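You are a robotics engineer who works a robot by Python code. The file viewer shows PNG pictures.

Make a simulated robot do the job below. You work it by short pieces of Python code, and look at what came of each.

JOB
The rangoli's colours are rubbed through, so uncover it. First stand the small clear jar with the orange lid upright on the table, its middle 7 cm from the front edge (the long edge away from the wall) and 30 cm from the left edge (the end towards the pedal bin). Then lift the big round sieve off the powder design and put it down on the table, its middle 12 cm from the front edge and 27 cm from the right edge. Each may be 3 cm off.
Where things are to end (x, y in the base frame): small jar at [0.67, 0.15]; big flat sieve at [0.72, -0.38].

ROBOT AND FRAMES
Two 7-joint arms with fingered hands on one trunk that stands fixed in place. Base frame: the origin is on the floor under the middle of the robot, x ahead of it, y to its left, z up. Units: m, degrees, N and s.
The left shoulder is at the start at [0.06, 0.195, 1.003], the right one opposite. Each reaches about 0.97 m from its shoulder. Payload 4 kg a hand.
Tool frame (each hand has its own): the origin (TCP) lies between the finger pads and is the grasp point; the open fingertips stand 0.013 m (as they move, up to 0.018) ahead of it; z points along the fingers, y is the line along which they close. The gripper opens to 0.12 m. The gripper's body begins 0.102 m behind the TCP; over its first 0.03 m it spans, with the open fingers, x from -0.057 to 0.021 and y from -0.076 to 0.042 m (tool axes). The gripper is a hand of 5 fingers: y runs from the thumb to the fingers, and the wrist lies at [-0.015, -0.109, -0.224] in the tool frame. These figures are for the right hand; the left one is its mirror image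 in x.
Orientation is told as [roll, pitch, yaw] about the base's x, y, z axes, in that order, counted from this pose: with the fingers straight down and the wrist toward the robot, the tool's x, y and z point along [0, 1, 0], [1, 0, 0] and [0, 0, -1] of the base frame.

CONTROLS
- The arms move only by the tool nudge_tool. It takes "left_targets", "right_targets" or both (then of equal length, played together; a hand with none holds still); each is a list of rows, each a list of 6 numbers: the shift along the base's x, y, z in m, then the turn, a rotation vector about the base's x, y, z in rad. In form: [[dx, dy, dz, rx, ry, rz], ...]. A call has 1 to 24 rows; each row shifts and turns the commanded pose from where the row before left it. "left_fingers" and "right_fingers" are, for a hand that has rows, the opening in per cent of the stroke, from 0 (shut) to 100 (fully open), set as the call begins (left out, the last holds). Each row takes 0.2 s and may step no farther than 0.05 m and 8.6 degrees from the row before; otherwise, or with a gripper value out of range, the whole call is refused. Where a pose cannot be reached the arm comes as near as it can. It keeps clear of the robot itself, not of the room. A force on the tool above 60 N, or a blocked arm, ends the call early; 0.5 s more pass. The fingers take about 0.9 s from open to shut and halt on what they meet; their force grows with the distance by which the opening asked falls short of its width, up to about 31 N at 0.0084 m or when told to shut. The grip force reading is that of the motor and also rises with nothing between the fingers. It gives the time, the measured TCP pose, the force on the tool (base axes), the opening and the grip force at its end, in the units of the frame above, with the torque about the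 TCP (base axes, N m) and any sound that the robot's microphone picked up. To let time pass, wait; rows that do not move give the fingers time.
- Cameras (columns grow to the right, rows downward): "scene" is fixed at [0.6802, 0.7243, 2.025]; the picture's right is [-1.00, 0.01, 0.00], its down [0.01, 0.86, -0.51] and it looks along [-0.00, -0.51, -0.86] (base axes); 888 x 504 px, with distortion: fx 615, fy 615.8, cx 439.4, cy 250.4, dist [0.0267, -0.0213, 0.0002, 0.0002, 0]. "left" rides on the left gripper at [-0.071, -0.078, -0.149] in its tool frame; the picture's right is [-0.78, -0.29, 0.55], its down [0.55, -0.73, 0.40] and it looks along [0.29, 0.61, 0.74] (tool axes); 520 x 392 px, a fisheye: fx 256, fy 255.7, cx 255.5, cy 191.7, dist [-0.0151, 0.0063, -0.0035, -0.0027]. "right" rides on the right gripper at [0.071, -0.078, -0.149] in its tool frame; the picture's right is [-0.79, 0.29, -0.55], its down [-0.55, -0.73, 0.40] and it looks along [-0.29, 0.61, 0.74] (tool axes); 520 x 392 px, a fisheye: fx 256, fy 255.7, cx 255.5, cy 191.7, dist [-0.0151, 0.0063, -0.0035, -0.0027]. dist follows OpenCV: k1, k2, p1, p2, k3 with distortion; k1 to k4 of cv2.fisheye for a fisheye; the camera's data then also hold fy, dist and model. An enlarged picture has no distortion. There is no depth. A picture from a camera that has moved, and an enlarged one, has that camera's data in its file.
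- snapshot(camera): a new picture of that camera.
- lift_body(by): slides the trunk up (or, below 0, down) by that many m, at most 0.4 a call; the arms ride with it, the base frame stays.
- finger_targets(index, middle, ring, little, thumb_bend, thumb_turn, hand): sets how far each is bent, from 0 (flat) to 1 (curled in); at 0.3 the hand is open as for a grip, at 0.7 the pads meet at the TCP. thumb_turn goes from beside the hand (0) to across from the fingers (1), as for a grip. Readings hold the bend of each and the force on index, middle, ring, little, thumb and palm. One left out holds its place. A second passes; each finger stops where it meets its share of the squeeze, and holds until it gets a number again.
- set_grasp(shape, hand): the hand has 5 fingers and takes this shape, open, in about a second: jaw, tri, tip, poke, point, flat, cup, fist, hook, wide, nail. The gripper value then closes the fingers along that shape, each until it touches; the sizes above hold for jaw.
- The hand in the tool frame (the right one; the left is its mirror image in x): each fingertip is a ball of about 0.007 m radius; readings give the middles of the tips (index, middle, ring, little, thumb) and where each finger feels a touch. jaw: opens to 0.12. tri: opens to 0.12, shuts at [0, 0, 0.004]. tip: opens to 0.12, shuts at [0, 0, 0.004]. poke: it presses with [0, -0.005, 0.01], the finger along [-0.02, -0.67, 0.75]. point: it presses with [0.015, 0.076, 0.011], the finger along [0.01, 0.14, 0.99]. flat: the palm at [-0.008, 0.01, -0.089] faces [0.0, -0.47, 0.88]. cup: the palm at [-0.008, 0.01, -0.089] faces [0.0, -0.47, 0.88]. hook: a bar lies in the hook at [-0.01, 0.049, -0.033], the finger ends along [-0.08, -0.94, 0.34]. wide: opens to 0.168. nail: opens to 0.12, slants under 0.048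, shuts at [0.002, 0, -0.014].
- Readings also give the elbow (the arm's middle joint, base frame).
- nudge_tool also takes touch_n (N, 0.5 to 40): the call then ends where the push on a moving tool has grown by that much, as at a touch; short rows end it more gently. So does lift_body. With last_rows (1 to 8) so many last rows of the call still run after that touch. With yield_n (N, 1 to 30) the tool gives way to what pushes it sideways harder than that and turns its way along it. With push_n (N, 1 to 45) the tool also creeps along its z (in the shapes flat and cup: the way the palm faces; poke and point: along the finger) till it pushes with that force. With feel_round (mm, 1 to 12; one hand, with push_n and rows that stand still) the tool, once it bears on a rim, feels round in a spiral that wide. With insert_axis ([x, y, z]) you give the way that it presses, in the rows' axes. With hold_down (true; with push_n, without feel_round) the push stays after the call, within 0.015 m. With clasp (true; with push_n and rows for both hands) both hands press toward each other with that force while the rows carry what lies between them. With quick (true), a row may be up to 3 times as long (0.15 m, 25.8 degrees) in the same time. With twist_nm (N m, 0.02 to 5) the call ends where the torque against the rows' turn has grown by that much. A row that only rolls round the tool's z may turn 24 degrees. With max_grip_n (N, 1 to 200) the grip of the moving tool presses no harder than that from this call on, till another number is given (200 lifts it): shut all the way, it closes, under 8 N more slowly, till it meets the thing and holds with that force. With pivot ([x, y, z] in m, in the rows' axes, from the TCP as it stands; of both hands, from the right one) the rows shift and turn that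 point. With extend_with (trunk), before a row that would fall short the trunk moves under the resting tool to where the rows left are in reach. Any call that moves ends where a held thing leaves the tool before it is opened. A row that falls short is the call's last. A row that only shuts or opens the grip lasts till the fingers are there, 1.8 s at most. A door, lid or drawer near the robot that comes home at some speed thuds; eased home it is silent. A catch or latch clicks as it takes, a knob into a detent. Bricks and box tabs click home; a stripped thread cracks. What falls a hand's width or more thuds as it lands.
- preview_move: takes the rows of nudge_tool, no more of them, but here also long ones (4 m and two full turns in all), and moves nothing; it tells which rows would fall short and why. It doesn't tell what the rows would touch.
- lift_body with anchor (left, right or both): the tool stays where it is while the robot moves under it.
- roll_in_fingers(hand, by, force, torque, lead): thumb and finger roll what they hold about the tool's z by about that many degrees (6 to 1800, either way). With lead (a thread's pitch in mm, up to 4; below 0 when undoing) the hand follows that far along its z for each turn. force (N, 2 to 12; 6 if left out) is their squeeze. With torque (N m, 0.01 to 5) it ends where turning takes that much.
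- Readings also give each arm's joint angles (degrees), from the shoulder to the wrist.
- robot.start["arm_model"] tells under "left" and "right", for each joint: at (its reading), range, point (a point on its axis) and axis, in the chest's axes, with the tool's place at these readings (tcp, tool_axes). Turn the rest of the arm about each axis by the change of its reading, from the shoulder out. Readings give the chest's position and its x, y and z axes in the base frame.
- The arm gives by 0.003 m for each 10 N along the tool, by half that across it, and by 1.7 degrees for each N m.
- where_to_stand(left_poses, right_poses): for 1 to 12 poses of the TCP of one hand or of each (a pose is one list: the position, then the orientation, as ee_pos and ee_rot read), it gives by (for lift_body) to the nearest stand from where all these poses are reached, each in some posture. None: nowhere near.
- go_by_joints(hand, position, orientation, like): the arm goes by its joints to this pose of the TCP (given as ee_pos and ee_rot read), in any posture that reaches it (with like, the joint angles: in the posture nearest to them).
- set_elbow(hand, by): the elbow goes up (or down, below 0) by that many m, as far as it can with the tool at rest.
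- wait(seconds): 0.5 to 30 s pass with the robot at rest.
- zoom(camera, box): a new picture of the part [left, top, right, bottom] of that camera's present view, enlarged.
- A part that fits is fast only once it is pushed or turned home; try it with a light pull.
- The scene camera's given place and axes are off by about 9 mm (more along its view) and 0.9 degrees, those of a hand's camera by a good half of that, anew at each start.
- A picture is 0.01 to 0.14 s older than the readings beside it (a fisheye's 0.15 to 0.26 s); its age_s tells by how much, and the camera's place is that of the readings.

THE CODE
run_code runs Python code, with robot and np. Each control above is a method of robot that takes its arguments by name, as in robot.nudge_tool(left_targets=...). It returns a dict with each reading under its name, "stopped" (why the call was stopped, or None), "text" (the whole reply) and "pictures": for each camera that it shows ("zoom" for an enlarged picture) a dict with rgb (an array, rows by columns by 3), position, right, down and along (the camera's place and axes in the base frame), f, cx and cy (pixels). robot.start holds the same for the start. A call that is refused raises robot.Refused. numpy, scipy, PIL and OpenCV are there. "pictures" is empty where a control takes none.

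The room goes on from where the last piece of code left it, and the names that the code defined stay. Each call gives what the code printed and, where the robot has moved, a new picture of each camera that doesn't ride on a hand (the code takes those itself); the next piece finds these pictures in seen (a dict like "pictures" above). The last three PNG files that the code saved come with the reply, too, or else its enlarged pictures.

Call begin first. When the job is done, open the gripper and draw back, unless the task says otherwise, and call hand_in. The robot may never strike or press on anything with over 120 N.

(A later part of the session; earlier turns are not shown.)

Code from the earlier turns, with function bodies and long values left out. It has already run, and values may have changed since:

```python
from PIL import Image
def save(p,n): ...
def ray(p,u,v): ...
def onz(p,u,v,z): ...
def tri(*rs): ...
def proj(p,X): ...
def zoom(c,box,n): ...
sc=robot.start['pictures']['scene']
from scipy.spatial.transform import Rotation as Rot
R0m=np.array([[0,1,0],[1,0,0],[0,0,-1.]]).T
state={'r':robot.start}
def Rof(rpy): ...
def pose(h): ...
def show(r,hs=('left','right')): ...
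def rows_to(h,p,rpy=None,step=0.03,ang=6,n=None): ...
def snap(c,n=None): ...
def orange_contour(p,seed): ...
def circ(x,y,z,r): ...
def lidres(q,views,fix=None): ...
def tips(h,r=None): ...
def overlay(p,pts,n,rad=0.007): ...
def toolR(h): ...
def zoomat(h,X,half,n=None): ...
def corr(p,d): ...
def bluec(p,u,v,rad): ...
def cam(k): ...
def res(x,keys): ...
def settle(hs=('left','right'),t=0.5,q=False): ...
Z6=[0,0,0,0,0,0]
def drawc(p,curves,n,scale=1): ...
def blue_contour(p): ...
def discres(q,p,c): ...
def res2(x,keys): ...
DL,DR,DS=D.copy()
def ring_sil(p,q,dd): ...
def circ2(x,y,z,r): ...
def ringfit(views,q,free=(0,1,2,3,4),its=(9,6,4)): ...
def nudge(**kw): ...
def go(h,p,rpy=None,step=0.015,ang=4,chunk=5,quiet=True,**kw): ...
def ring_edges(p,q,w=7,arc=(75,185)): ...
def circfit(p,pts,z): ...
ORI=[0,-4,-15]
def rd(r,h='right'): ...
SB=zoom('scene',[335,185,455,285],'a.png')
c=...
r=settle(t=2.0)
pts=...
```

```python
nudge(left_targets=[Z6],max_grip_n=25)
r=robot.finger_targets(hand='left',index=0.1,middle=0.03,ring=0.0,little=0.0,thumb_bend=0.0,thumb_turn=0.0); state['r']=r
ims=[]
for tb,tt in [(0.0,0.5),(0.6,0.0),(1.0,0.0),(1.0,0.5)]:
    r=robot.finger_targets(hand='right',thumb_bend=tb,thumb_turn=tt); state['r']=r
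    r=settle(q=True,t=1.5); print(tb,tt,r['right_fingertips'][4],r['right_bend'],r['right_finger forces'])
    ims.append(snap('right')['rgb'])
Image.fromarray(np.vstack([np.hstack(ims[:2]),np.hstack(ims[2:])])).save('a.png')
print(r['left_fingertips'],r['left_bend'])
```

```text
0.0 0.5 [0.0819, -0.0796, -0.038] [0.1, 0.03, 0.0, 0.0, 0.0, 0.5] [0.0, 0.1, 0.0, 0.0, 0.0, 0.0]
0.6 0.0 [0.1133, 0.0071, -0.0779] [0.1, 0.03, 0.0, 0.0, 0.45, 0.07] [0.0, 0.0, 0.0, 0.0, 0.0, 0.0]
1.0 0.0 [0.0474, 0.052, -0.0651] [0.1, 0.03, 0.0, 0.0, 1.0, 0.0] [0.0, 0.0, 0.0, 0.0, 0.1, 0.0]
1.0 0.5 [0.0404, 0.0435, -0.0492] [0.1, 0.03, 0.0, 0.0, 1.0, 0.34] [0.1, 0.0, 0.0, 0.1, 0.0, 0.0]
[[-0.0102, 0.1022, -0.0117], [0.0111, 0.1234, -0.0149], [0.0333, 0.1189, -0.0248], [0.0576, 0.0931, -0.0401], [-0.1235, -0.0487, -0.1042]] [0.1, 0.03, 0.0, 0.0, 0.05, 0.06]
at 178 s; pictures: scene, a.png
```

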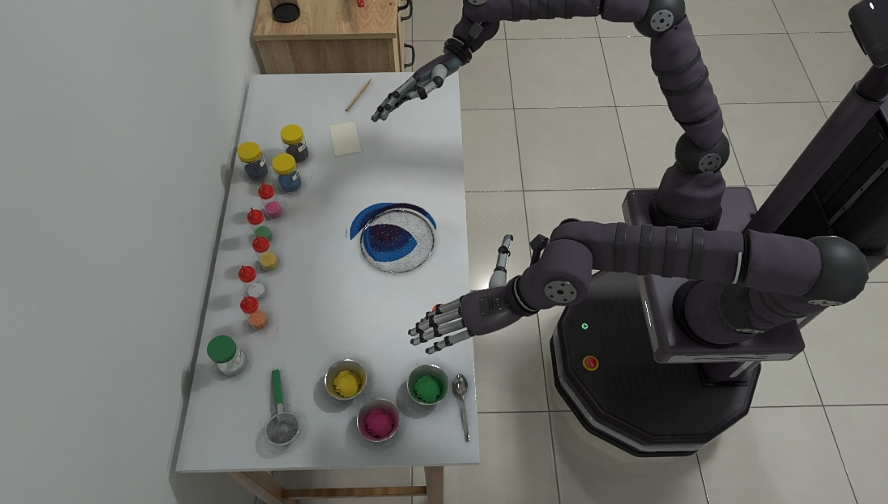

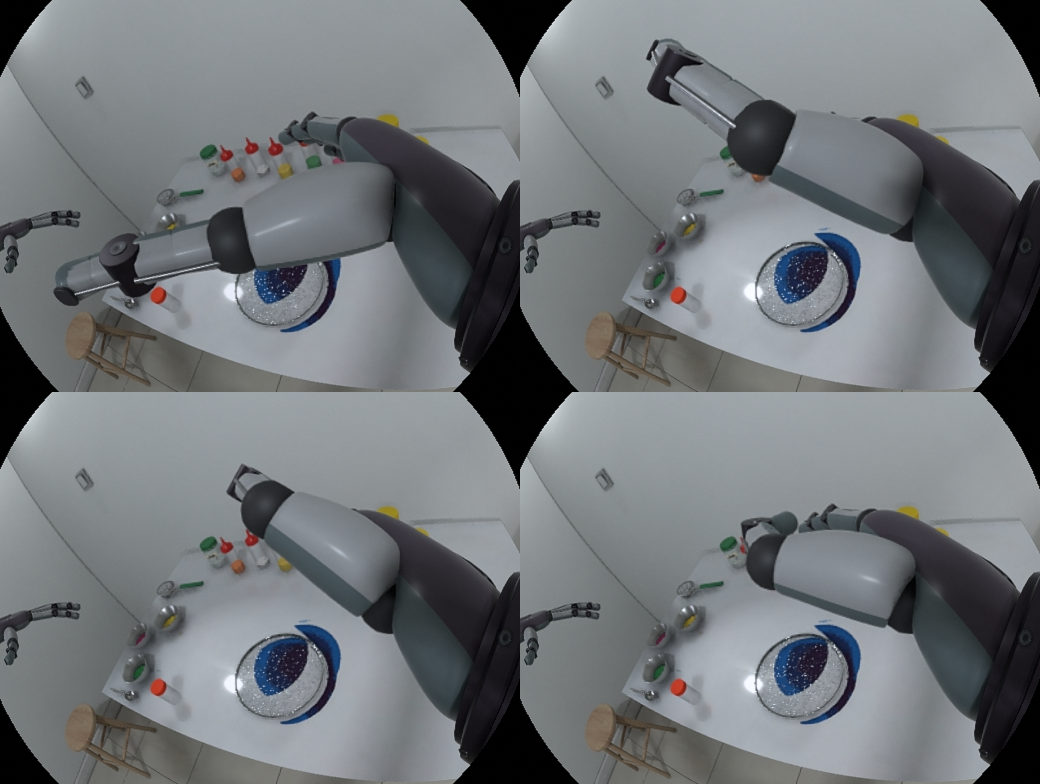

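```python
r=robot.finger_targets(hand='right',thumb_bend=0.0,thumb_turn=0.5); state['r']=r; r=settle(q=True,t=2.0)
FT={h:np.array(r[h+'_fingertips']) for h in ('left','right')}; print(FT)
def clasp_pose(h,Cxy,phi,rad,zc):
    A,B=FT[h][0],FT[h][1]
    d=R0m@(B-A); dh=np.array([d[0],d[1],0]); 
    ax=np.cross(d,dh); ang=np.arctan2(abs(d[2]),np.linalg.norm(dh))
    Rl=Rot.from_rotvec(ax/np.linalg.norm(ax)*ang)
    tang=phi+(90 if h=='right' else -90)
    yaw=tang-np.degrees(np.arctan2(dh[1],dh[0]))
    R=Rot.from_euler('z',yaw,degrees=True)*Rl
    half=np.linalg.norm(d)/2; rm=np.sqrt(rad**2-half**2)
    M=np.r_[Cxy+rm*np.array([np.cos(np.radians(phi)),np.sin(np.radians(phi))]),zc]
    return M-R.as_matrix()@R0m@((A+B)/2),R.as_euler('xyz',degrees=True)
C=np.array([0.7675,-0.0705]); PH={'right':255,'left':75}
for nm,cc,zc in (('start',C,0.768),('up',C,0.83),('goal',np.array([0.72,-0.38]),0.768),('goalup',np.array([0.72,-0.38]),0.83)):
    P={h:clasp_pose(h,cc,PH[h],0.098,zc) for h in PH}
    print(nm,{h:(P[h][0].round(3),P[h][1].round(1)) for h in P})
    print(robot.where_to_stand(left_poses=[list(map(float,np.r_[P['left'][0],P['left'][1]]))],right_poses=[list(map(float,np.r_[P['right'][0],P['right'][1]]))])['text'])
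```

```text
{'left': array([[-0.0102,  0.1022, -0.0117],
       [ 0.0111,  0.1234, -0.0149],
       [ 0.0333,  0.1189, -0.0248],
       [ 0.0576,  0.0931, -0.0401],
       [-0.1235, -0.0487, -0.1042]]), 'right': array([[ 0.0101,  0.1033, -0.0132],
       [-0.0112,  0.1229, -0.0139],
       [-0.0331,  0.1188, -0.0246],
       [-0.0577,  0.0962, -0.0424],
       [ 0.0817, -0.0788, -0.0369]])}
start {'right': (array([ 0.646, -0.224,  0.756]), array([ 1. ,  0.9, 32.4])), 'left': (array([0.735, 0.121, 0.763]), array([ -4.3,   4.3, -60.3]))}
by: 0.0
up {'right': (array([ 0.646, -0.224,  0.818]), array([ 1. ,  0.9, 32.4])), 'left': (array([0.735, 0.121, 0.825]), array([ -4.3,   4.3, -60.3]))}
by: 0.1
goal {'right': (array([ 0.599, -0.534,  0.756]), array([ 1. ,  0.9, 32.4])), 'left': (array([ 0.688, -0.189,  0.763]), array([ -4.3,   4.3, -60.3]))}
by: 0.0
goalup {'right': (array([ 0.599, -0.534,  0.818]), array([ 1. ,  0.9, 32.4])), 'left': (array([ 0.688, -0.189,  0.825]), array([ -4.3,   4.3, -60.3]))}
by: 0.1
at 181 s; pictures: scene
```

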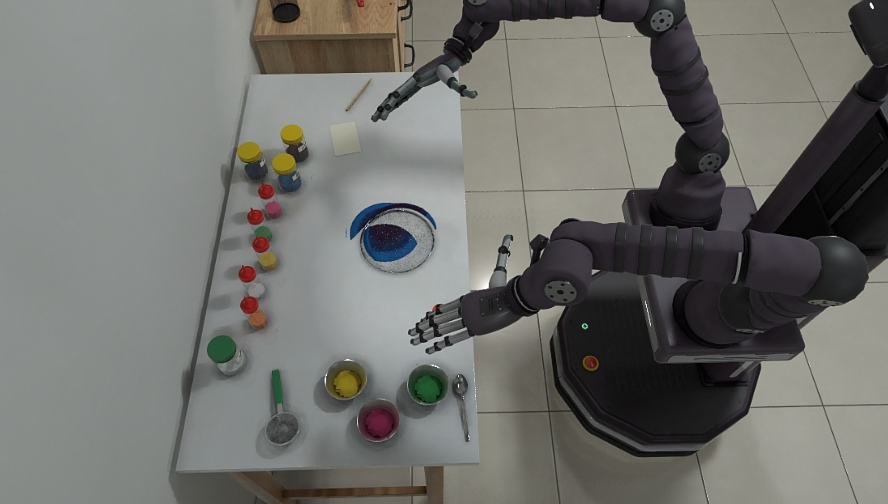

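```python
r=robot.lift_body(by=0.09,anchor='both'); state['r']=r; settle(q=True); print(r['chest position'])
P={h:clasp_pose(h,C,PH[h],0.106,0.89) for h in PH}
for h in ('right','left'):
    print(h,robot.preview_move(**{h+'_targets':rows_to(h,P[h][0],P[h][1],n=8)})['text'])
```

```text
[0.0025, -0.0012, 1.0113]
right every row is in reach
right fingertips at the last pose, as now bent (base frame): [[0.727, -0.169, 0.89], [0.755, -0.176, 0.891], [0.764, -0.197, 0.901], [0.757, -0.229, 0.919], [0.535, -0.205, 0.919]]
left every row is in reach
left fingertips at the last pose, as now bent (base frame): [[0.781, 0.034, 0.889], [0.81, 0.026, 0.889], [0.828, 0.04, 0.898], [0.837, 0.074, 0.913], [0.619, 0.105, 1.0]]
at 184 s; pictures: scene
```

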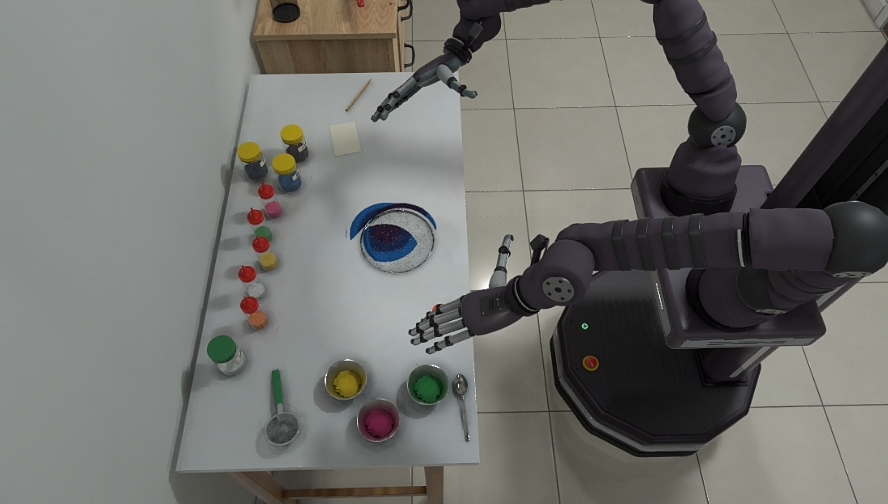

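```python
go('right',P['right'][0]+[0,0,0.06],P['right'][1],step=0.02,ang=5,quiet=False); settle(q=True)
go('left',P['left'][0]+[0,0,0.06],P['left'][1],step=0.02,ang=5,quiet=False); settle(q=True)
def go2(P,step=0.01,chunk=6,quiet=True,**kw):
    n=max(len(rows_to(h,P[h][0],P[h][1],step,4)) for h in P)
    rows={h:rows_to(h,P[h][0],P[h][1],n=n) for h in P}
    for i in range(0,n,chunk):
        r=nudge(**{h+'_targets':rows[h][i:i+chunk] for h in P},**kw)
        if not quiet: print('  ',r['t'],r['left_ee_pos'],r['right_ee_pos'],r['left_joint angles'],r['right_joint angles'])
        if r['stopped']: break
    return r
go2(P,quiet=False); settle()
```

```text
185.2 [0.6677, -0.1983, 1.0093] [38.6, -3.4, 11.4] err [ 0.0018  0.0012 -0.0006] [-0.3, 0.2, 0.2] [1.2, 26.4, -7.6, 78.6, 39.6, 50.1, -31.8]
   186.7 [0.6543, -0.2165, 0.9718] [17.6, -2.5, 23.4] err [0.0005 0.001  0.0017] [-0.6, -0.3, 0.0] [-5.6, 25.3, -10.5, 83.9, 24.8, 44.2, -39.8]
   188.1 [0.645, -0.2319, 0.9406] [1.1, 0.8, 32.0] err [0.0008 0.0001 0.0023] [-0.5, -0.4, 1.2] [-12.6, 24.2, -14.4, 92.0, 12.1, 35.3, -44.1]
   190.2 [0.6523, 0.2171, 0.978] [-1.1, 2.3, -23.2] err [ 0.0007  0.0014 -0.0039] [0.1, 0.4, 0.6] [2.9, 20.5, 11.5, 96.0, -19.4, 34.3, -8.5]
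   191.9 [0.7071, 0.1595, 0.9567] [-2.9, 3.8, -46.1] err [ 0.002  -0.0018 -0.0023] [0.6, 0.7, -0.3] [7.8, 38.0, 24.6, 73.0, -15.3, 50.5, -32.0]
   193.3 [0.7388, 0.1269, 0.9431] [-4.4, 4.3, -60.4] err [ 0.0016 -0.0018 -0.0021] [-0.5, 1.2, 0.1] [5.6, 52.0, 31.2, 52.4, -17.8, 65.7, -44.0]
   195.5 [0.7355, 0.1278, 0.8924] [0.6444, -0.2321, 0.8875] [7.8, 53.0, 29.8, 58.1, -17.2, 59.2, -45.7] [-8.5, 27.5, -11.8, 94.9, 15.1, 29.4, -49.2]
   196.2 [0.7372, 0.1281, 0.8848] [0.6456, -0.2318, 0.8797] [8.1, 53.5, 29.6, 58.5, -17.2, 58.4, -46.0] [-7.8, 28.1, -11.3, 95.2, 15.6, 28.5, -50.0]
t 196.7 stopped None
  left [0.7372, 0.129, 0.8836] [-4.5, 4.1, -60.4] F [0.0, 0.1, -0.1] T [0.01, 0.02, 0.01] gap 0.1944 gf 0.2 ff [0.1, 0.0, 0.0, 0.1, 0.0, 0.0]
  right [0.6454, -0.2319, 0.8793] [1.0, 1.2, 32.4] F [0.2, 0.1, -0.4] T [0.0, -0.02, -0.04] gap 0.1826 gf 0.1 ff [0.0, 0.1, 0.0, 0.1, 0.0, 0.1]
at 197 s; pictures: scene
```

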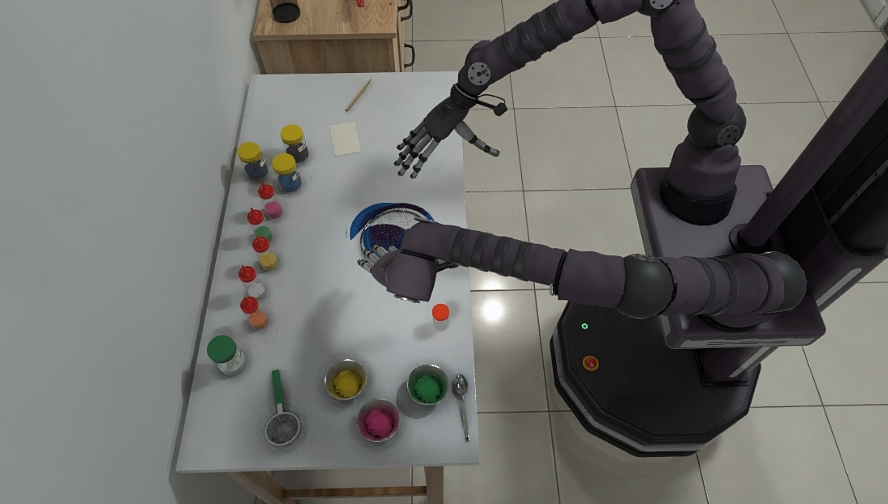

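```python
def mid(h,r=None): return tips(h,r)[:2].mean(0)
def rel(r=None): return mid('left',r)-mid('right',r)
d0=rel(); print(d0)
stepv=np.array([0.72-C[0],-0.38-C[1],0])/30
for sgn in (1,-1):
  for i in range(6):
    row=[list(map(float,np.r_[stepv*sgn,0,0,0]))]*5
    r=nudge(left_targets=row,right_targets=row)
    print(r['t'],((mid('left')+mid('right'))/2).round(4),((rel()-d0)*1000).round(1),r['left_joint angles'],r['right_joint angles'])
  if sgn==1: snap('scene','a.png')
settle()
```

```text
[ 0.05336194  0.2027928  -0.00230211]
198.2 [ 0.7577 -0.1203  0.8895] [0.6 0.8 2.9] [3.9, 52.7, 28.1, 62.6, -17.4, 54.3, -41.3] [-0.5, 26.7, -9.1, 93.9, 17.3, 31.6, -56.4]
199.7 [ 0.7493 -0.1732  0.8895] [-0.3  0.1  0.7] [-0.8, 53.4, 26.7, 64.2, -18.2, 51.4, -36.7] [6.4, 26.0, -7.4, 91.1, 18.8, 35.9, -62.3]
201.3 [ 0.7412 -0.2262  0.8885] [ 2.8 -0.5  2.7] [-5.9, 54.8, 25.3, 64.6, -19.1, 48.9, -31.9] [11.9, 26.7, -8.0, 86.6, 21.6, 41.0, -68.6]
202.9 [ 0.7346 -0.2767  0.8906] [1.1 1.8 5.7] [-11.0, 57.0, 24.1, 62.9, -20.2, 48.0, -27.5] [17.9, 28.1, -7.1, 80.9, 22.6, 46.4, -72.8]
204.8 [ 0.7257 -0.3286  0.8904] [ 0.7 -0.9  3.1] [-16.2, 60.0, 23.0, 60.2, -21.4, 47.3, -23.0] [23.7, 30.4, -6.3, 74.1, 23.2, 52.1, -76.2]
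206.4 [ 0.7179 -0.3777  0.8889] [ 1.2 -1.9  3.1] [-21.1, 64.2, 22.5, 54.8, -22.9, 48.1, -19.4] [29.2, 33.7, -5.2, 65.8, 23.5, 58.2, -78.8]
207.8 [ 0.727  -0.3276  0.8889] [ 0.8 -1.4  1.5] [-16.2, 60.3, 22.9, 59.8, -21.2, 47.2, -23.3] [23.9, 30.5, -5.7, 74.2, 22.7, 51.8, -75.9]
209.5 [ 0.7336 -0.2764  0.8898] [-1.3  1.6  6.2] [-11.2, 56.9, 23.7, 63.0, -19.7, 47.7, -27.7] [18.6, 28.2, -5.9, 80.9, 21.6, 46.1, -72.1]
211.0 [ 0.7409 -0.2244  0.89  ] [4.  1.4 4.4] [-6.1, 54.7, 24.8, 64.2, -18.4, 49.2, -32.4] [11.6, 26.5, -8.3, 86.8, 21.6, 41.0, -68.5]
212.6 [ 0.7494 -0.1733  0.8894] [2.9 1.4 5.9] [-1.3, 53.3, 25.9, 64.0, -17.2, 51.3, -37.1] [5.6, 26.1, -8.8, 90.9, 19.8, 36.1, -63.0]
214.2 [ 0.7582 -0.1218  0.8899] [0.3 0.7 3.5] [3.3, 52.7, 27.1, 62.1, -16.3, 54.4, -41.9] [-0.9, 26.8, -9.7, 93.7, 17.7, 31.8, -56.7]
216.1 [ 0.7657 -0.07    0.8902] [0.9 0.5 4.2] [7.5, 53.0, 28.2, 58.6, -15.7, 58.3, -46.7] [-7.7, 28.2, -11.1, 95.4, 15.5, 28.2, -50.0]
t 216.6 stopped None
  left [0.7353, 0.1293, 0.8862] [-4.6, 4.2, -60.3] F [0.5, 0.3, 0.4] T [0.02, -0.01, -0.01] gap 0.1944 gf 0.0 ff [0.1, 0.0, 0.0, 0.0, 0.1, 0.1]
  right [0.6427, -0.2318, 0.8773] [1.0, 1.1, 32.3] F [-0.2, -0.6, -1.2] T [0.01, 0.01, -0.02] gap 0.1826 gf 0.0 ff [0.0, 0.1, 0.0, 0.1, 0.1, 0.0]
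at 217 s; pictures: scene, a.png
```

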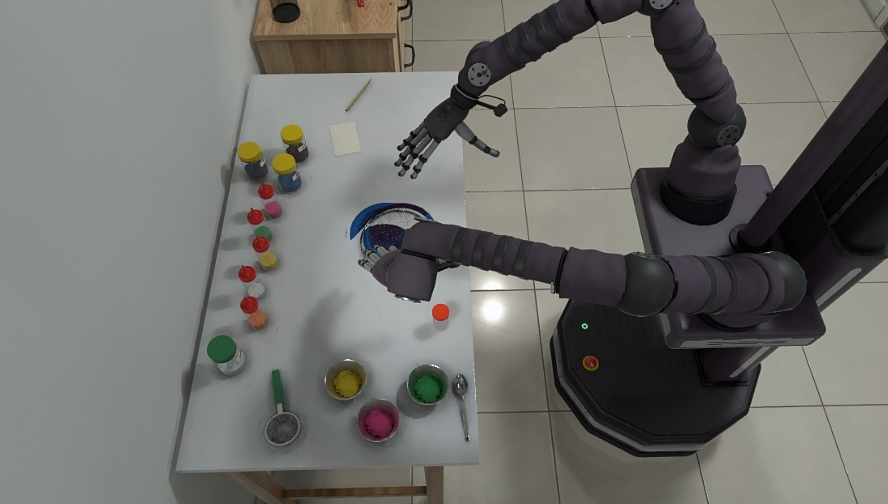

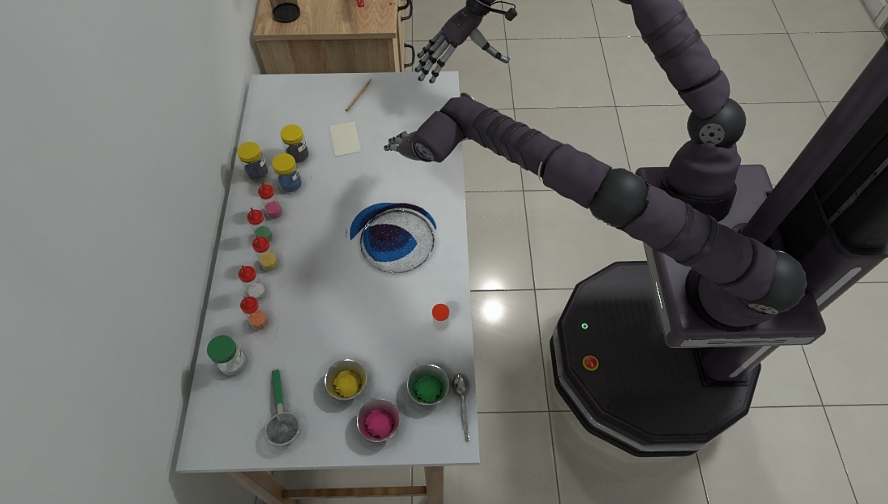

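```python
pl,pr=pose('left')[0],pose('right')[0]
piv=((mid('left')+mid('right'))/2-pr)
r=nudge(left_targets=[Z6]*2,right_targets=[Z6]*2,clasp=True,push_n=4,pivot=list(map(float,piv))); print(r['text'])
print(pose('left')[0]-pl,pose('right')[0]-pr)
r=settle(); print(pose('left')[0]-pl,pose('right')[0]-pr)
```

```text
t: 217.5
left_ee_pos: [0.7343, 0.1258, 0.8847]
left_ee_rot: [-4.6, 4.2, -60.3]
left_force: [-0.5, 0.1, 0.6]
left_mean force: [0.05, -0.28, -0.11]
left_wrist_torque: [-0.02, -0.04, 0.0]
left_finger_gap: 0.1944
left_grip_force: 0.1
left_shape: fingers
left_bend: [0.1, 0.03, 0.0, 0.0, 0.05, 0.06]
left_finger forces: [0.0, 0.0, 0.1, 0.1, 0.0, 0.0]
left_fingertips: [[-0.0102, 0.1022, -0.0117], [0.0111, 0.1234, -0.0149], [0.0333, 0.1189, -0.0248], [0.0576, 0.0931, -0.0401], [-0.1235, -0.0487, -0.1042]]
left_joint angles: [7.3, 53.0, 28.1, 59.0, -15.7, 57.9, -46.4]
left_elbow: [0.3619, 0.2763, 1.1808]
right_ee_pos: [0.6456, -0.2301, 0.8781]
right_ee_rot: [1.0, 1.1, 32.3]
right_force: [0.3, -0.4, 0.3]
right_mean force: [0.34, 0.39, -0.16]
right_wrist_torque: [0.01, 0.05, 0.01]
right_finger_gap: 0.1826
right_grip_force: 0.0
right_shape: fingers
right_bend: [0.1, 0.03, 0.0, 0.0, 0.0, 0.5]
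right_finger forces: [0.1, 0.0, 0.0, 0.0, 0.0, 0.0]
right_fingertips: [[0.0101, 0.1033, -0.0132], [-0.0106, 0.1224, -0.015], [-0.0331, 0.1188, -0.0246], [-0.0577, 0.0962, -0.0424], [0.0817, -0.0788, -0.0369]]
right_joint angles: [-7.9, 28.4, -11.2, 95.1, 15.4, 28.3, -49.6]
right_elbow: [0.2585, -0.2755, 1.2938]
left joints allow a turn about the tool's z of: [20.0, -150.0]
right joints allow a turn about the tool's z of: [190.0, -120.0]
trunk travel left (down, up): [-0.435, 0.155]
chest position: [0.0018, -0.0006, 1.0128]
chest axes: [[1.0, 0.0, -0.0027], [0.0, 1.0, 0.0001], [0.0027, -0.0001, 1.0]]
[-0.001  -0.0035 -0.0015] [0.0029 0.0017 0.0008]
t 218.0 stopped None
  left [0.735, 0.1261, 0.8853] [-4.6, 4.2, -60.3] F [-0.4, -0.8, -0.5] T [0.0, -0.02, -0.01] gap 0.1944 gf 0.1 ff [0.0, 0.1, 0.0, 0.0, 0.1, 0.0]
  right [0.6458, -0.2281, 0.8765] [1.0, 1.1, 32.3] F [-0.2, -0.7, -0.4] T [0.02, 0.04, 0.0] gap 0.1826 gf 0.1 ff [0.0, 0.0, 0.0, 0.0, 0.0, 0.0]
[-0.0003 -0.0032 -0.0009] [ 0.0031  0.0037 -0.0008]
at 218 s; pictures: scene
```

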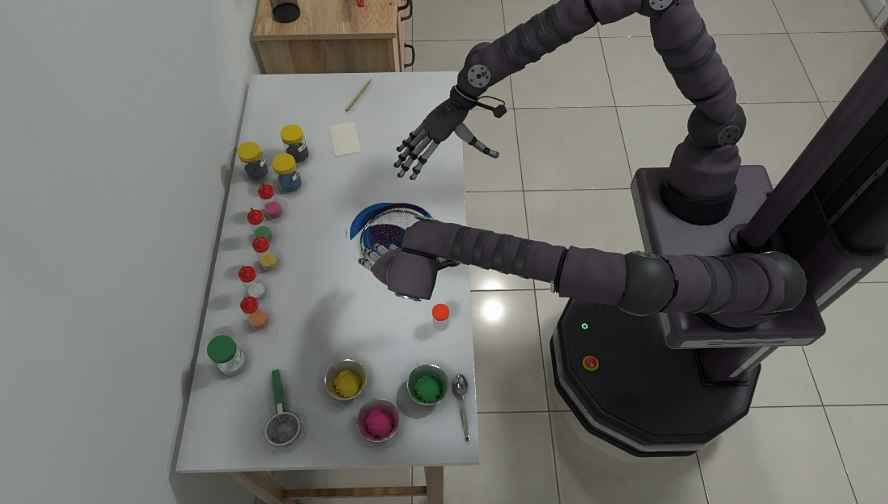

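```python
def st():
    r=state['r']
    for h in ('left','right'):
        T=tips(h)[:2]; d=T[:,:2]-C
        print('  ',h,'rad',np.linalg.norm(d,axis=1).round(4),'ang',(np.degrees(np.arctan2(d[:,1],d[:,0]))%360).round(1),'z',T[:,2].round(4),'ff',r[h+'_finger forces'],'mF',r.get(h+'_mean force'))
        if r.get(h+'_touch'): print('     touch',r[h+'_touch'],'tips',r[h+'_fingertips'][:2])
FT={h:np.array(state['r'][h+'_fingertips']) for h in ('left','right')}
P={h:clasp_pose(h,C,PH[h],0.103,0.83) for h in PH}; go2(P,touch_n=4); settle(q=True); st()
P={h:clasp_pose(h,C,PH[h],0.103,0.793) for h in PH}; go2(P,step=0.006,touch_n=3); settle(q=True,t=0.8); st()
print(tips('left').round(3))
snap('right','a.png'); snap('left','b.png')
zoom('scene',[335,185,485,335],'c.png')
```

```text
left rad [0.1045 0.1048] ang [82.8 66.2] z [0.8296 0.8297] ff [0.0, 0.0, 0.1, 0.0, 0.0, 0.0] mF [0.3, 0.05, -0.09]
   right rad [0.1038 0.1035] ang [246.6 262.3] z [0.8301 0.8302] ff [0.0, 0.0, 0.0, 0.0, 0.1, 0.0] mF [0.04, 0.14, -0.2]
   left rad [0.1023 0.1018] ang [84.4 67.4] z [0.7922 0.7923] ff [0.0, 0.0, 0.0, 0.1, 0.0, 0.0] mF [-0.2, 0.1, -0.05]
   right rad [0.105  0.1054] ang [248.  263.4] z [0.7943 0.7944] ff [0.0, 0.1, 0.0, 0.0, 0.0, 0.0] mF [-0.51, -0.03, -0.22]
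[[0.777 0.031 0.792]
 [0.807 0.023 0.792]
 [0.825 0.038 0.801]
 [0.834 0.072 0.816]
 [0.614 0.103 0.903]]
at 226 s; pictures: scene, a.png, b.png, c.png
```

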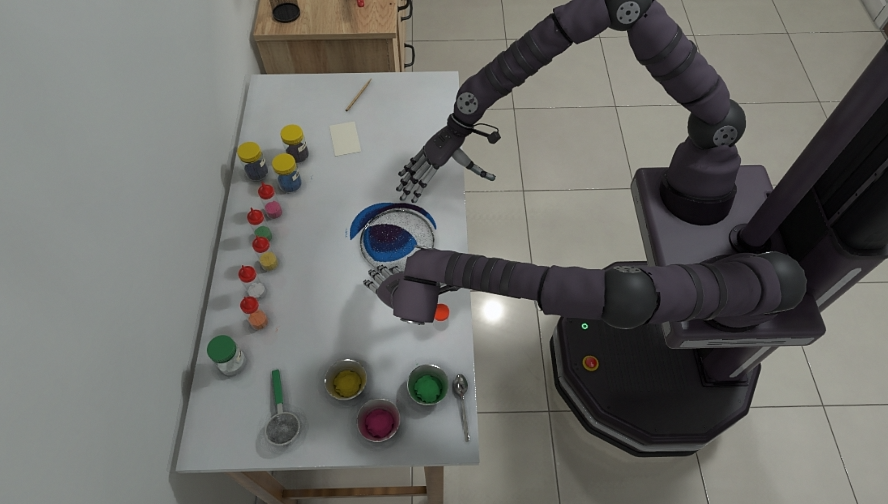

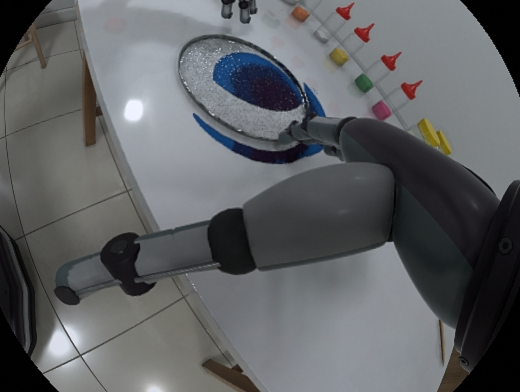

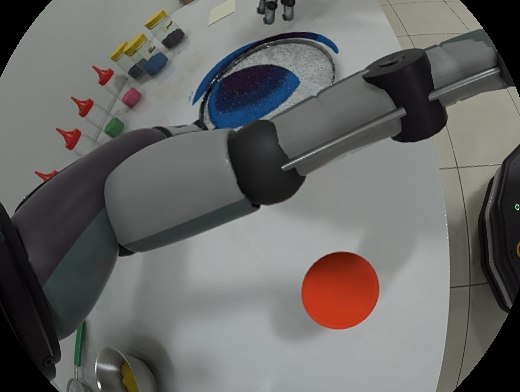

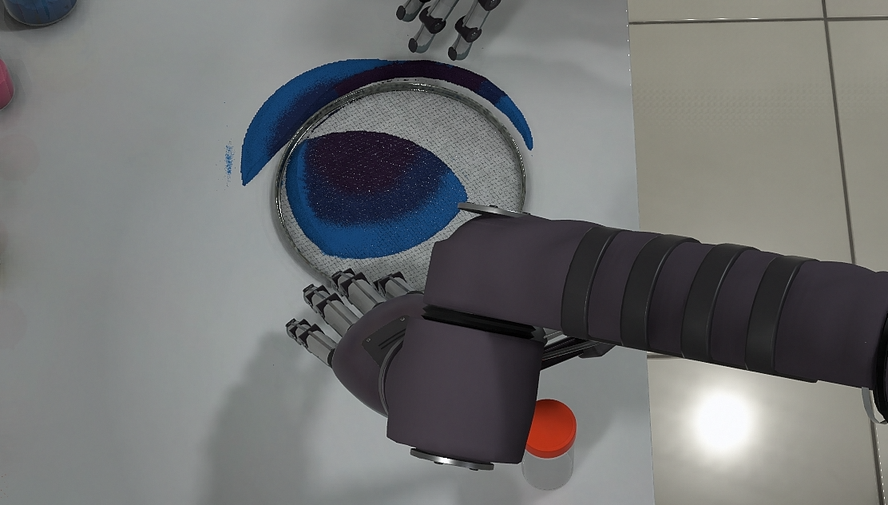

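```python
H1=zoomat('right',[C[0],C[1]-0.02,0.765],85,'a.png')
drawc(corr(H1,DR),[circ(C[0],C[1],0.7665,0.0882)],'a.png',2)
H2=zoomat('right',mid('right')-[0,0,0.015],36,'b.png')
drawc(corr(H2,DR),[circ2(C[0],C[1],0.7665,0.0882)[::3],circ(*tips('right')[0,:2],0.761,0.004)[::6],circ(*tips('right')[1,:2],0.761,0.004)[::6]],'b.png',1)
```

```text
at 226 s; pictures: a.png, b.png
```

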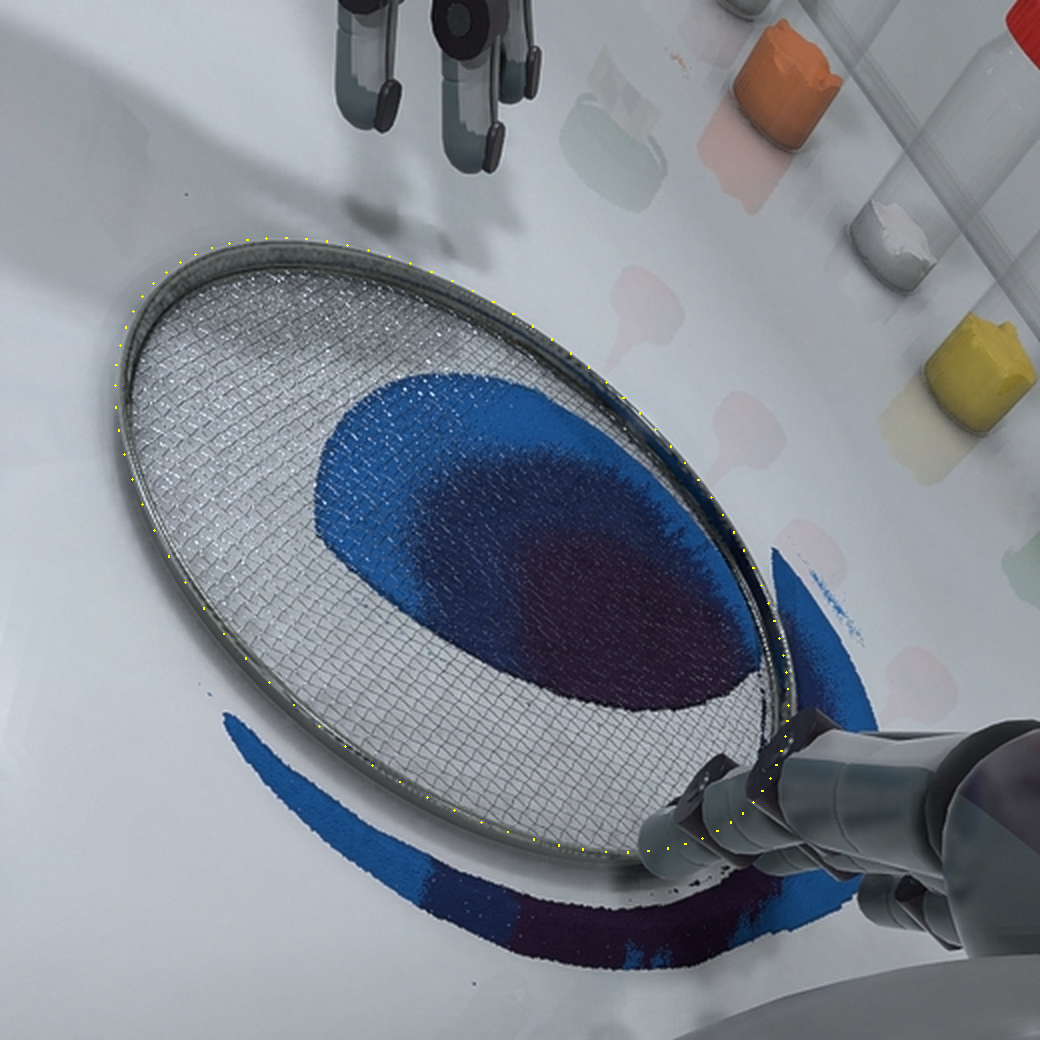

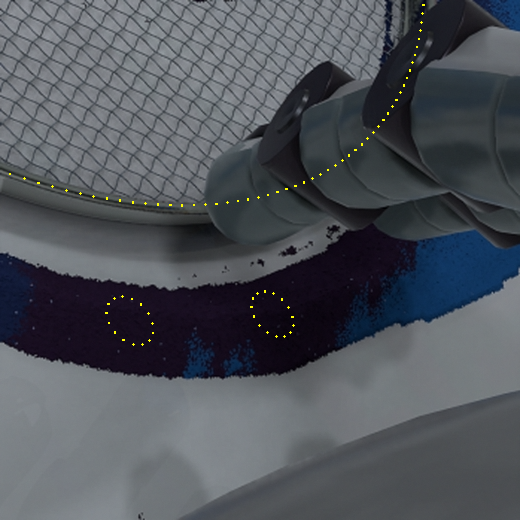

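```python
C=np.array([0.7675,-0.071])
P={'right':clasp_pose('right',C,255,0.0995,0.779),'left':clasp_pose('left',C,75,0.102,0.779)}; go2(P,step=0.004,touch_n=3); settle(q=True); st()
def down(h,zmin=0.765,dz=0.001):
    for i in range(20):
        z=tips(h)[:2,2].min()
        d=0.003 if z>0.773 else dz
        r=nudge(**{h+'_targets':[[0,0,-d,0,0,0],Z6]})
        f=r[h+'_finger forces']
        if max(f)>0.25 or tips(h)[:2,2].min()<zmin: break
down('left'); settle(q=True); st()
down('right'); settle(q=True); st()
H1=zoomat('right',[C[0],C[1]-0.02,0.765],85,'a.png')
```

```text
left rad [0.1009 0.1016] ang [82.1 64.9] z [0.7796 0.7795] ff [0.0, 0.1, 0.0, 0.0, 0.1, 0.0] mF [-0.56, -0.05, -0.21]
   right rad [0.0999 0.0997] ang [246.4 262.6] z [0.7781 0.7779] ff [0.0, 0.1, 0.0, 0.0, 0.1, 0.0] mF [0.04, 0.09, 0.17]
   left rad [0.1011 0.1001] ang [83.1 66.2] z [0.7674 0.768 ] ff [0.1, 0.7, 0.1, 0.1, 0.1, 0.1] mF [-0.49, 0.49, 0.93]
     touch [None, [0.0109, 0.1237, -0.009], None, None, None] tips [[-0.0102, 0.1022, -0.0117], [0.0097, 0.1237, -0.0154]]
   right rad [0.0999 0.0997] ang [246.4 262.6] z [0.7782 0.778 ] ff [0.0, 0.1, 0.0, 0.1, 0.0, 0.0] mF [-0.29, -0.06, -0.12]
   left rad [0.101  0.1004] ang [83.2 65.8] z [0.7671 0.7675] ff [0.1, 1.2, 0.1, 0.0, 0.0, 0.1] mF [0.17, 0.25, 0.8]
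     touch [None, [0.0107, 0.1239, -0.0092], None, None, None] tips [[-0.0102, 0.1022, -0.0117], [0.0106, 0.1241, -0.0154]]
   right rad [0.0995 0.0986] ang [246.2 263. ] z [0.7659 0.7678] ff [1.2, 0.4, 0.0, 0.1, 0.0, 0.0] mF [0.23, 0.5, 1.73]
     touch [[0.0093, 0.1024, -0.0061], [-0.0109, 0.1227, -0.0075], None, None, None] tips [[0.0101, 0.1024, -0.0112], [-0.0106, 0.1224, -0.015]]
at 242 s; pictures: scene, a.png
```

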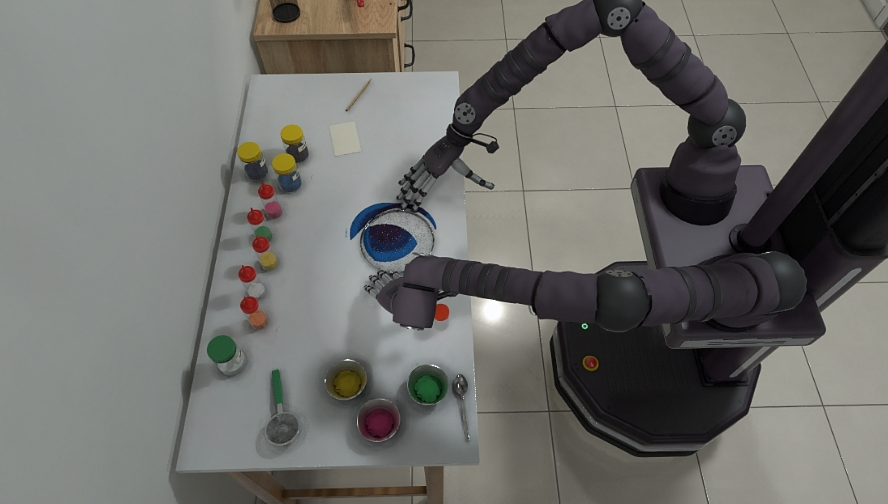

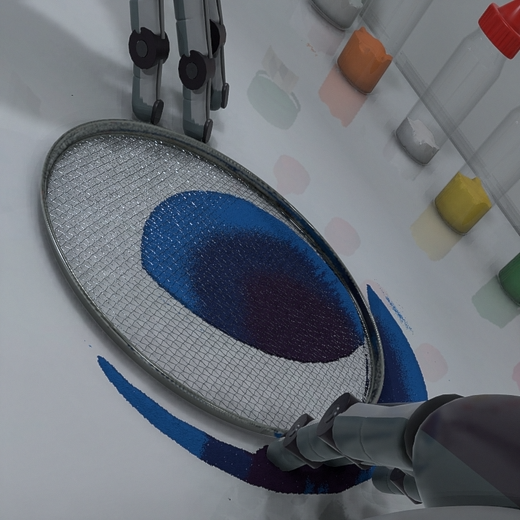

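```python
ax=np.array([np.cos(np.radians(75)),np.sin(np.radians(75)),0])
def sq(dl,dr,dz=0,n=1):
    return nudge(left_targets=[list(map(float,np.r_[(-ax*dl+[0,0,dz])/n,0,0,0]))]*n+[Z6]*3,right_targets=[list(map(float,np.r_[(ax*dr+[0,0,dz])/n,0,0,0]))]*n+[Z6]*3)
for i in range(6):
    r=sq(0.001,0.0008); st()
    if min(sum(r[h+'_finger forces'][:2]) for h in ('left','right'))>3: break
H1=zoomat('right',[C[0],C[1]-0.02,0.765],85,'a.png')
```

```text
left rad [0.1012 0.1008] ang [82.8 65.5] z [0.7662 0.7667] ff [0.5, 1.2, 0.0, 0.0, 0.0, 0.0] mF [0.0, 0.43, 1.21]
     touch [[-0.0086, 0.1022, -0.0056], [0.0112, 0.1239, -0.0096], None, None, None] tips [[-0.0102, 0.1022, -0.0117], [0.0106, 0.1241, -0.0154]]
   right rad [0.0981 0.099 ] ang [247.6 264.5] z [0.7697 0.7668] ff [0.0, 0.5, 0.0, 0.1, 0.0, 0.1] mF [-0.07, 0.22, 1.31]
     touch [None, [-0.0101, 0.1243, -0.0074], None, None, None] tips [[0.01, 0.1051, -0.0156], [-0.0115, 0.1246, -0.0147]]
   left rad [0.0997 0.0989] ang [82.1 63.1] z [0.766  0.7676] ff [0.5, 0.6, 0.0, 0.0, 0.0, 0.0] mF [-0.12, 0.6, 1.47]
     touch [[-0.0086, 0.1041, -0.0075], [0.0076, 0.1338, -0.0176], None, None, None] tips [[-0.0101, 0.1026, -0.0129], [0.0113, 0.1271, -0.018]]
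   right rad [0.0958 0.0959] ang [245.9 263.8] z [0.7666 0.7667] ff [0.4, 0.9, 0.0, 0.0, 0.0, 0.0] mF [-0.02, -0.39, 0.7]
     touch [[0.0099, 0.1026, -0.006], [-0.0093, 0.1292, -0.0115], None, None, None] tips [[0.0108, 0.1029, -0.0128], [-0.0111, 0.123, -0.015]]
   left rad [0.0981 0.0982] ang [83.  65.8] z [0.7651 0.7647] ff [0.8, 2.5, 0.0, 0.0, 0.0, 0.1] mF [0.49, 1.12, 1.7]
     touch [[-0.0092, 0.1033, -0.0063], [0.0087, 0.1268, -0.0113], None, None, None] tips [[-0.01, 0.1031, -0.012], [0.0104, 0.1239, -0.0147]]
   right rad [0.098  0.0959] ang [246.6 264.8] z [0.7658 0.7671] ff [0.6, 0.9, 0.1, 0.0, 0.0, 0.0] mF [-0.38, -0.66, 0.56]
     touch [[0.0093, 0.102, -0.0062], [-0.0072, 0.1306, -0.0151], None, None, None] tips [[0.0087, 0.1018, -0.0121], [-0.0119, 0.1243, -0.0155]]
   left rad [0.1006 0.0991] ang [83.9 65.8] z [0.7647 0.766 ] ff [4.3, 1.8, 0.0, 0.0, 0.1, 0.0] mF [0.81, 1.45, 1.29]
     touch [[-0.0121, 0.1021, -0.007], [0.0103, 0.1246, -0.0079], None, None, None] tips [[-0.0098, 0.0986, -0.0087], [0.011, 0.1217, -0.0131]]
   right rad [0.0965 0.0938] ang [246.9 262.2] z [0.7672 0.7648] ff [0.1, 4.1, 0.1, 0.1, 0.1, 0.0] mF [-0.46, -2.25, 1.2]
     touch [None, [-0.0045, 0.1249, -0.0104], None, None, None] tips [[0.0095, 0.1029, -0.0132], [-0.0074, 0.1222, -0.0125]]
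at 248 s; pictures: scene, a.png
```

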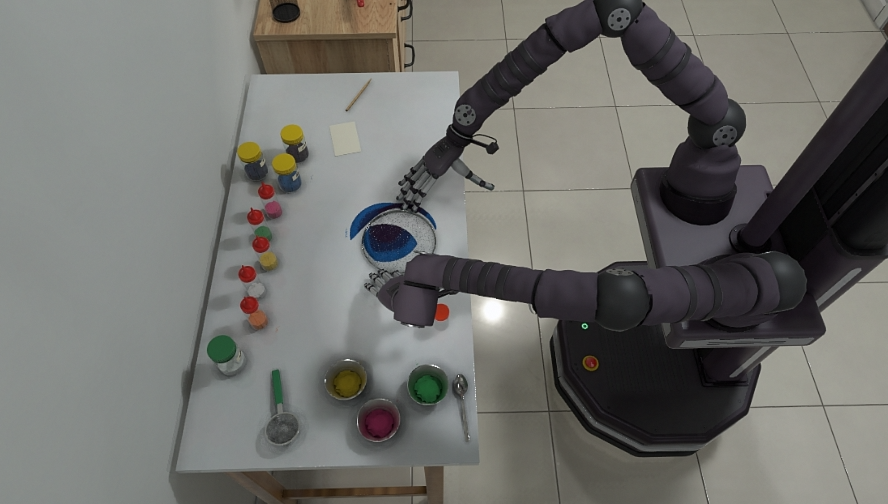

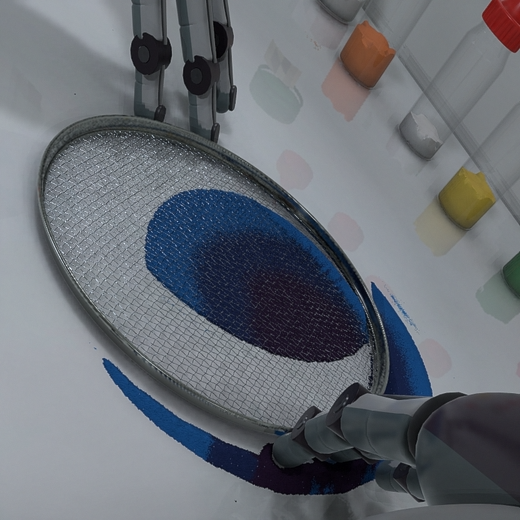

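```python
for i in range(2):
    settle(q=True,t=1); st()
r=sq(0.001,0.001); st(); settle(q=True,t=1); st()
HA=zoomat('right',[C[0],C[1]-0.02,0.765],85,'a.png')
zoomat('right',mid('left'),30,'b.png')
c2=proj(corr(sc,DS),mid('right'))[0]
SA=zoom('scene',[int(c2[0]-45),int(c2[1]-25),int(c2[0]+45),int(c2[1]+40)],'c.png')
```

```text
left rad [0.0969 0.0987] ang [85.4 65.2] z [0.7659 0.7658] ff [2.7, 2.2, 0.0, 0.0, 0.0, 0.1] mF [0.82, 1.12, 1.81]
     touch [[-0.0176, 0.105, -0.0094], [0.0118, 0.1235, -0.0085], None, None, None] tips [[-0.0144, 0.1002, -0.01], [0.011, 0.123, -0.0134]]
   right rad [0.0974 0.0963] ang [246.5 265.7] z [0.7663 0.7673] ff [1.9, 1.4, 0.0, 0.0, 0.0, 0.1] mF [-0.54, -1.57, 1.66]
     touch [[0.0131, 0.1084, -0.0109], [-0.0092, 0.1319, -0.0149], None, None, None] tips [[0.0089, 0.102, -0.0132], [-0.0134, 0.1251, -0.0164]]
   left rad [0.0961 0.0939] ang [83.4 66.5] z [0.7676 0.7667] ff [0.1, 3.9, 0.0, 0.0, 0.0, 0.1] mF [0.69, 1.25, 1.06]
     touch [None, [0.0075, 0.1248, -0.0099], None, None, None] tips [[-0.0114, 0.1019, -0.0123], [0.0065, 0.1232, -0.0143]]
   right rad [0.0962 0.0997] ang [246.1 265.1] z [0.7661 0.7663] ff [2.0, 0.2, 0.1, 0.0, 0.0, 0.0] mF [-0.01, -0.99, 3.04]
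     touch [[0.0118, 0.1054, -0.0086], None, None, None, None] tips [[0.0093, 0.1025, -0.0126], [-0.0165, 0.1222, -0.0149]]
   left rad [0.0965 0.0962] ang [83.9 64.9] z [0.7656 0.7657] ff [1.1, 1.6, 0.0, 0.0, 0.0, 0.0] mF [0.53, 1.32, 1.53]
     touch [[-0.012, 0.1015, -0.0045], [0.0092, 0.1254, -0.0085], None, None, None] tips [[-0.0118, 0.1001, -0.0113], [0.0101, 0.123, -0.0148]]
   right rad [0.0941 0.0925] ang [245.1 262.3] z [0.7677 0.7672] ff [0.0, 0.4, 0.1, 0.0, 0.0, 0.0] mF [-0.2, -1.23, 0.72]
     touch [None, [-0.0031, 0.1267, -0.0246], None, None, None] tips [[0.0114, 0.1052, -0.0155], [-0.0084, 0.1248, -0.017]]
   left rad [0.0952 0.0971] ang [82.2 64.3] z [0.7657 0.7653] ff [0.8, 0.6, 0.1, 0.1, 0.2, 0.1] mF [0.51, 0.14, 1.53]
     touch [[-0.0102, 0.1067, -0.0091], [0.0131, 0.1251, -0.0097], None, None, None] tips [[-0.0091, 0.104, -0.0131], [0.0127, 0.1244, -0.0159]]
   right rad [0.0954 0.0942] ang [245.1 261.9] z [0.7676 0.7658] ff [0.6, 0.4, 0.1, 0.1, 0.1, 0.0] mF [0.02, 0.49, 0.83]
     touch [[0.0138, 0.108, -0.0212], [-0.0114, 0.1233, -0.009], None, None, None] tips [[0.0102, 0.1037, -0.015], [-0.0099, 0.1229, -0.0151]]
at 253 s; pictures: scene, a.png, b.png, c.png
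```

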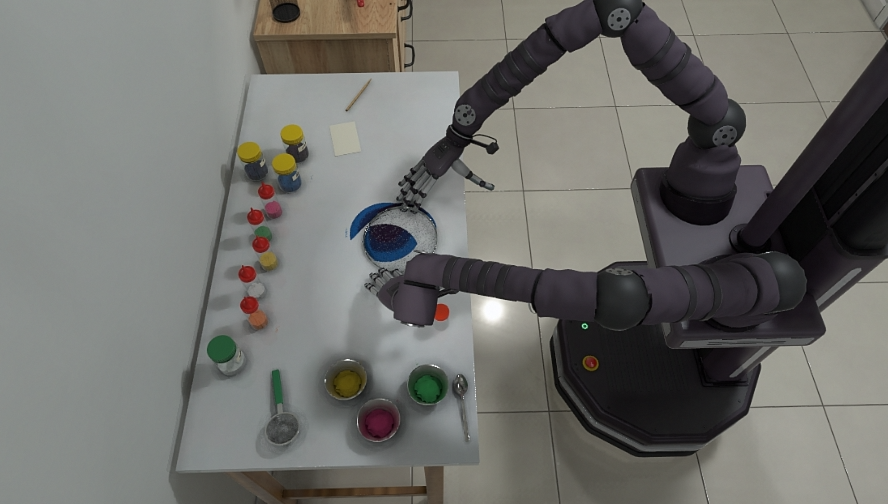

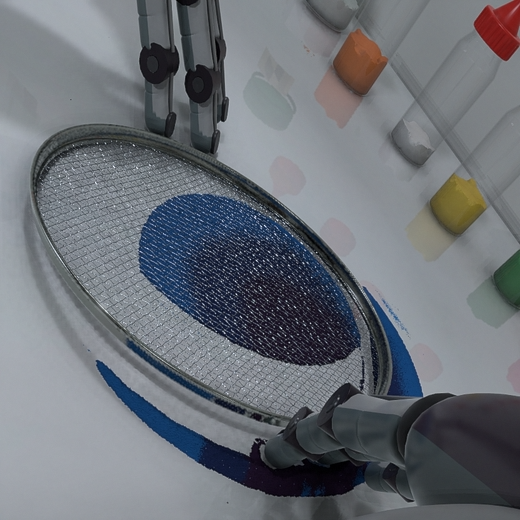

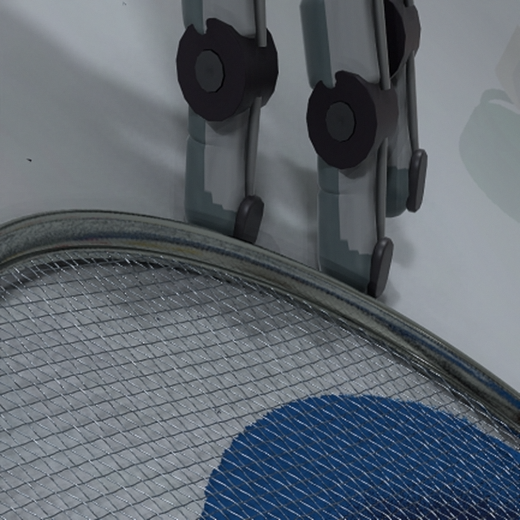

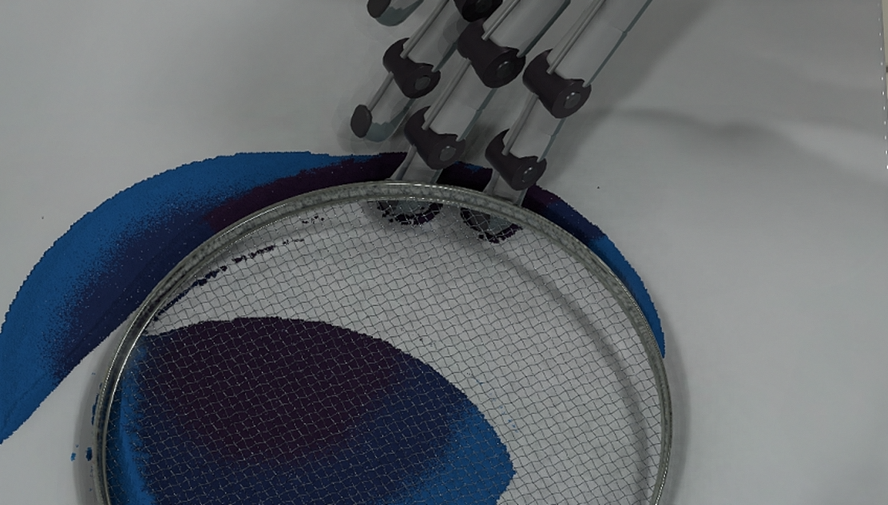

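```python
r=nudge(right_targets=[[0,0,0.001,0,0,0]]*2+[Z6]*2); st()
for i in range(6):
    r=nudge(right_targets=[list(map(float,np.r_[-ax*0.001,0,0,0]))]*3+[Z6]*2)
    print(r['t'],r['right_finger forces'][:2],r.get('right_touch'),r['left_finger forces'][:2],np.linalg.norm(tips('right')[:2,:2]-C,axis=1).round(4),tips('right')[:2,2].round(4))
    if i>=2 and max(r['right_finger forces'][:2])<0.15: break
settle(q=True); st()
HA=zoomat('right',[C[0],C[1]-0.02,0.765],85,'a.png')
SA=zoom('scene',[335,185,455,285],'c.png')
```

```text
left rad [0.0945 0.0948] ang [85.  65.4] z [0.7653 0.7657] ff [1.5, 0.2, 0.0, 0.0, 0.0, 0.0] mF [0.11, 0.92, 1.22]
     touch [[-0.0134, 0.1022, -0.0057], None, None, None, None] tips [[-0.0129, 0.1016, -0.0118], [0.0101, 0.1239, -0.0157]]
   right rad [0.0965 0.0953] ang [242.7 264. ] z [0.7674 0.7688] ff [0.6, 0.4, 0.0, 0.0, 0.1, 0.0] mF [-0.06, -1.12, 0.14]
     touch [[0.0131, 0.1002, -0.0037], None, None, None, None] tips [[0.0146, 0.0986, -0.0104], [-0.0112, 0.1226, -0.0143]]
257.4 [0.1, 0.1] None [0.5, 0.0] [0.0969 0.0969] [0.7667 0.7673]
259.1 [0.0, 0.1] None [1.5, 0.3] [0.101  0.1002] [0.7669 0.7676]
260.7 [0.0, 0.0] None [0.7, 1.6] [0.1035 0.1024] [0.7682 0.7689]
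   left rad [0.0951 0.0959] ang [82.5 65.1] z [0.7665 0.7662] ff [0.4, 0.2, 0.0, 0.1, 0.0, 0.0] mF [-0.41, 0.24, 2.27]
   right rad [0.1036 0.1025] ang [245.7 262.5] z [0.7679 0.7686] ff [0.0, 0.0, 0.1, 0.0, 0.0, 0.1] mF [0.56, 0.57, 0.14]
at 262 s; pictures: scene, a.png, c.png
```

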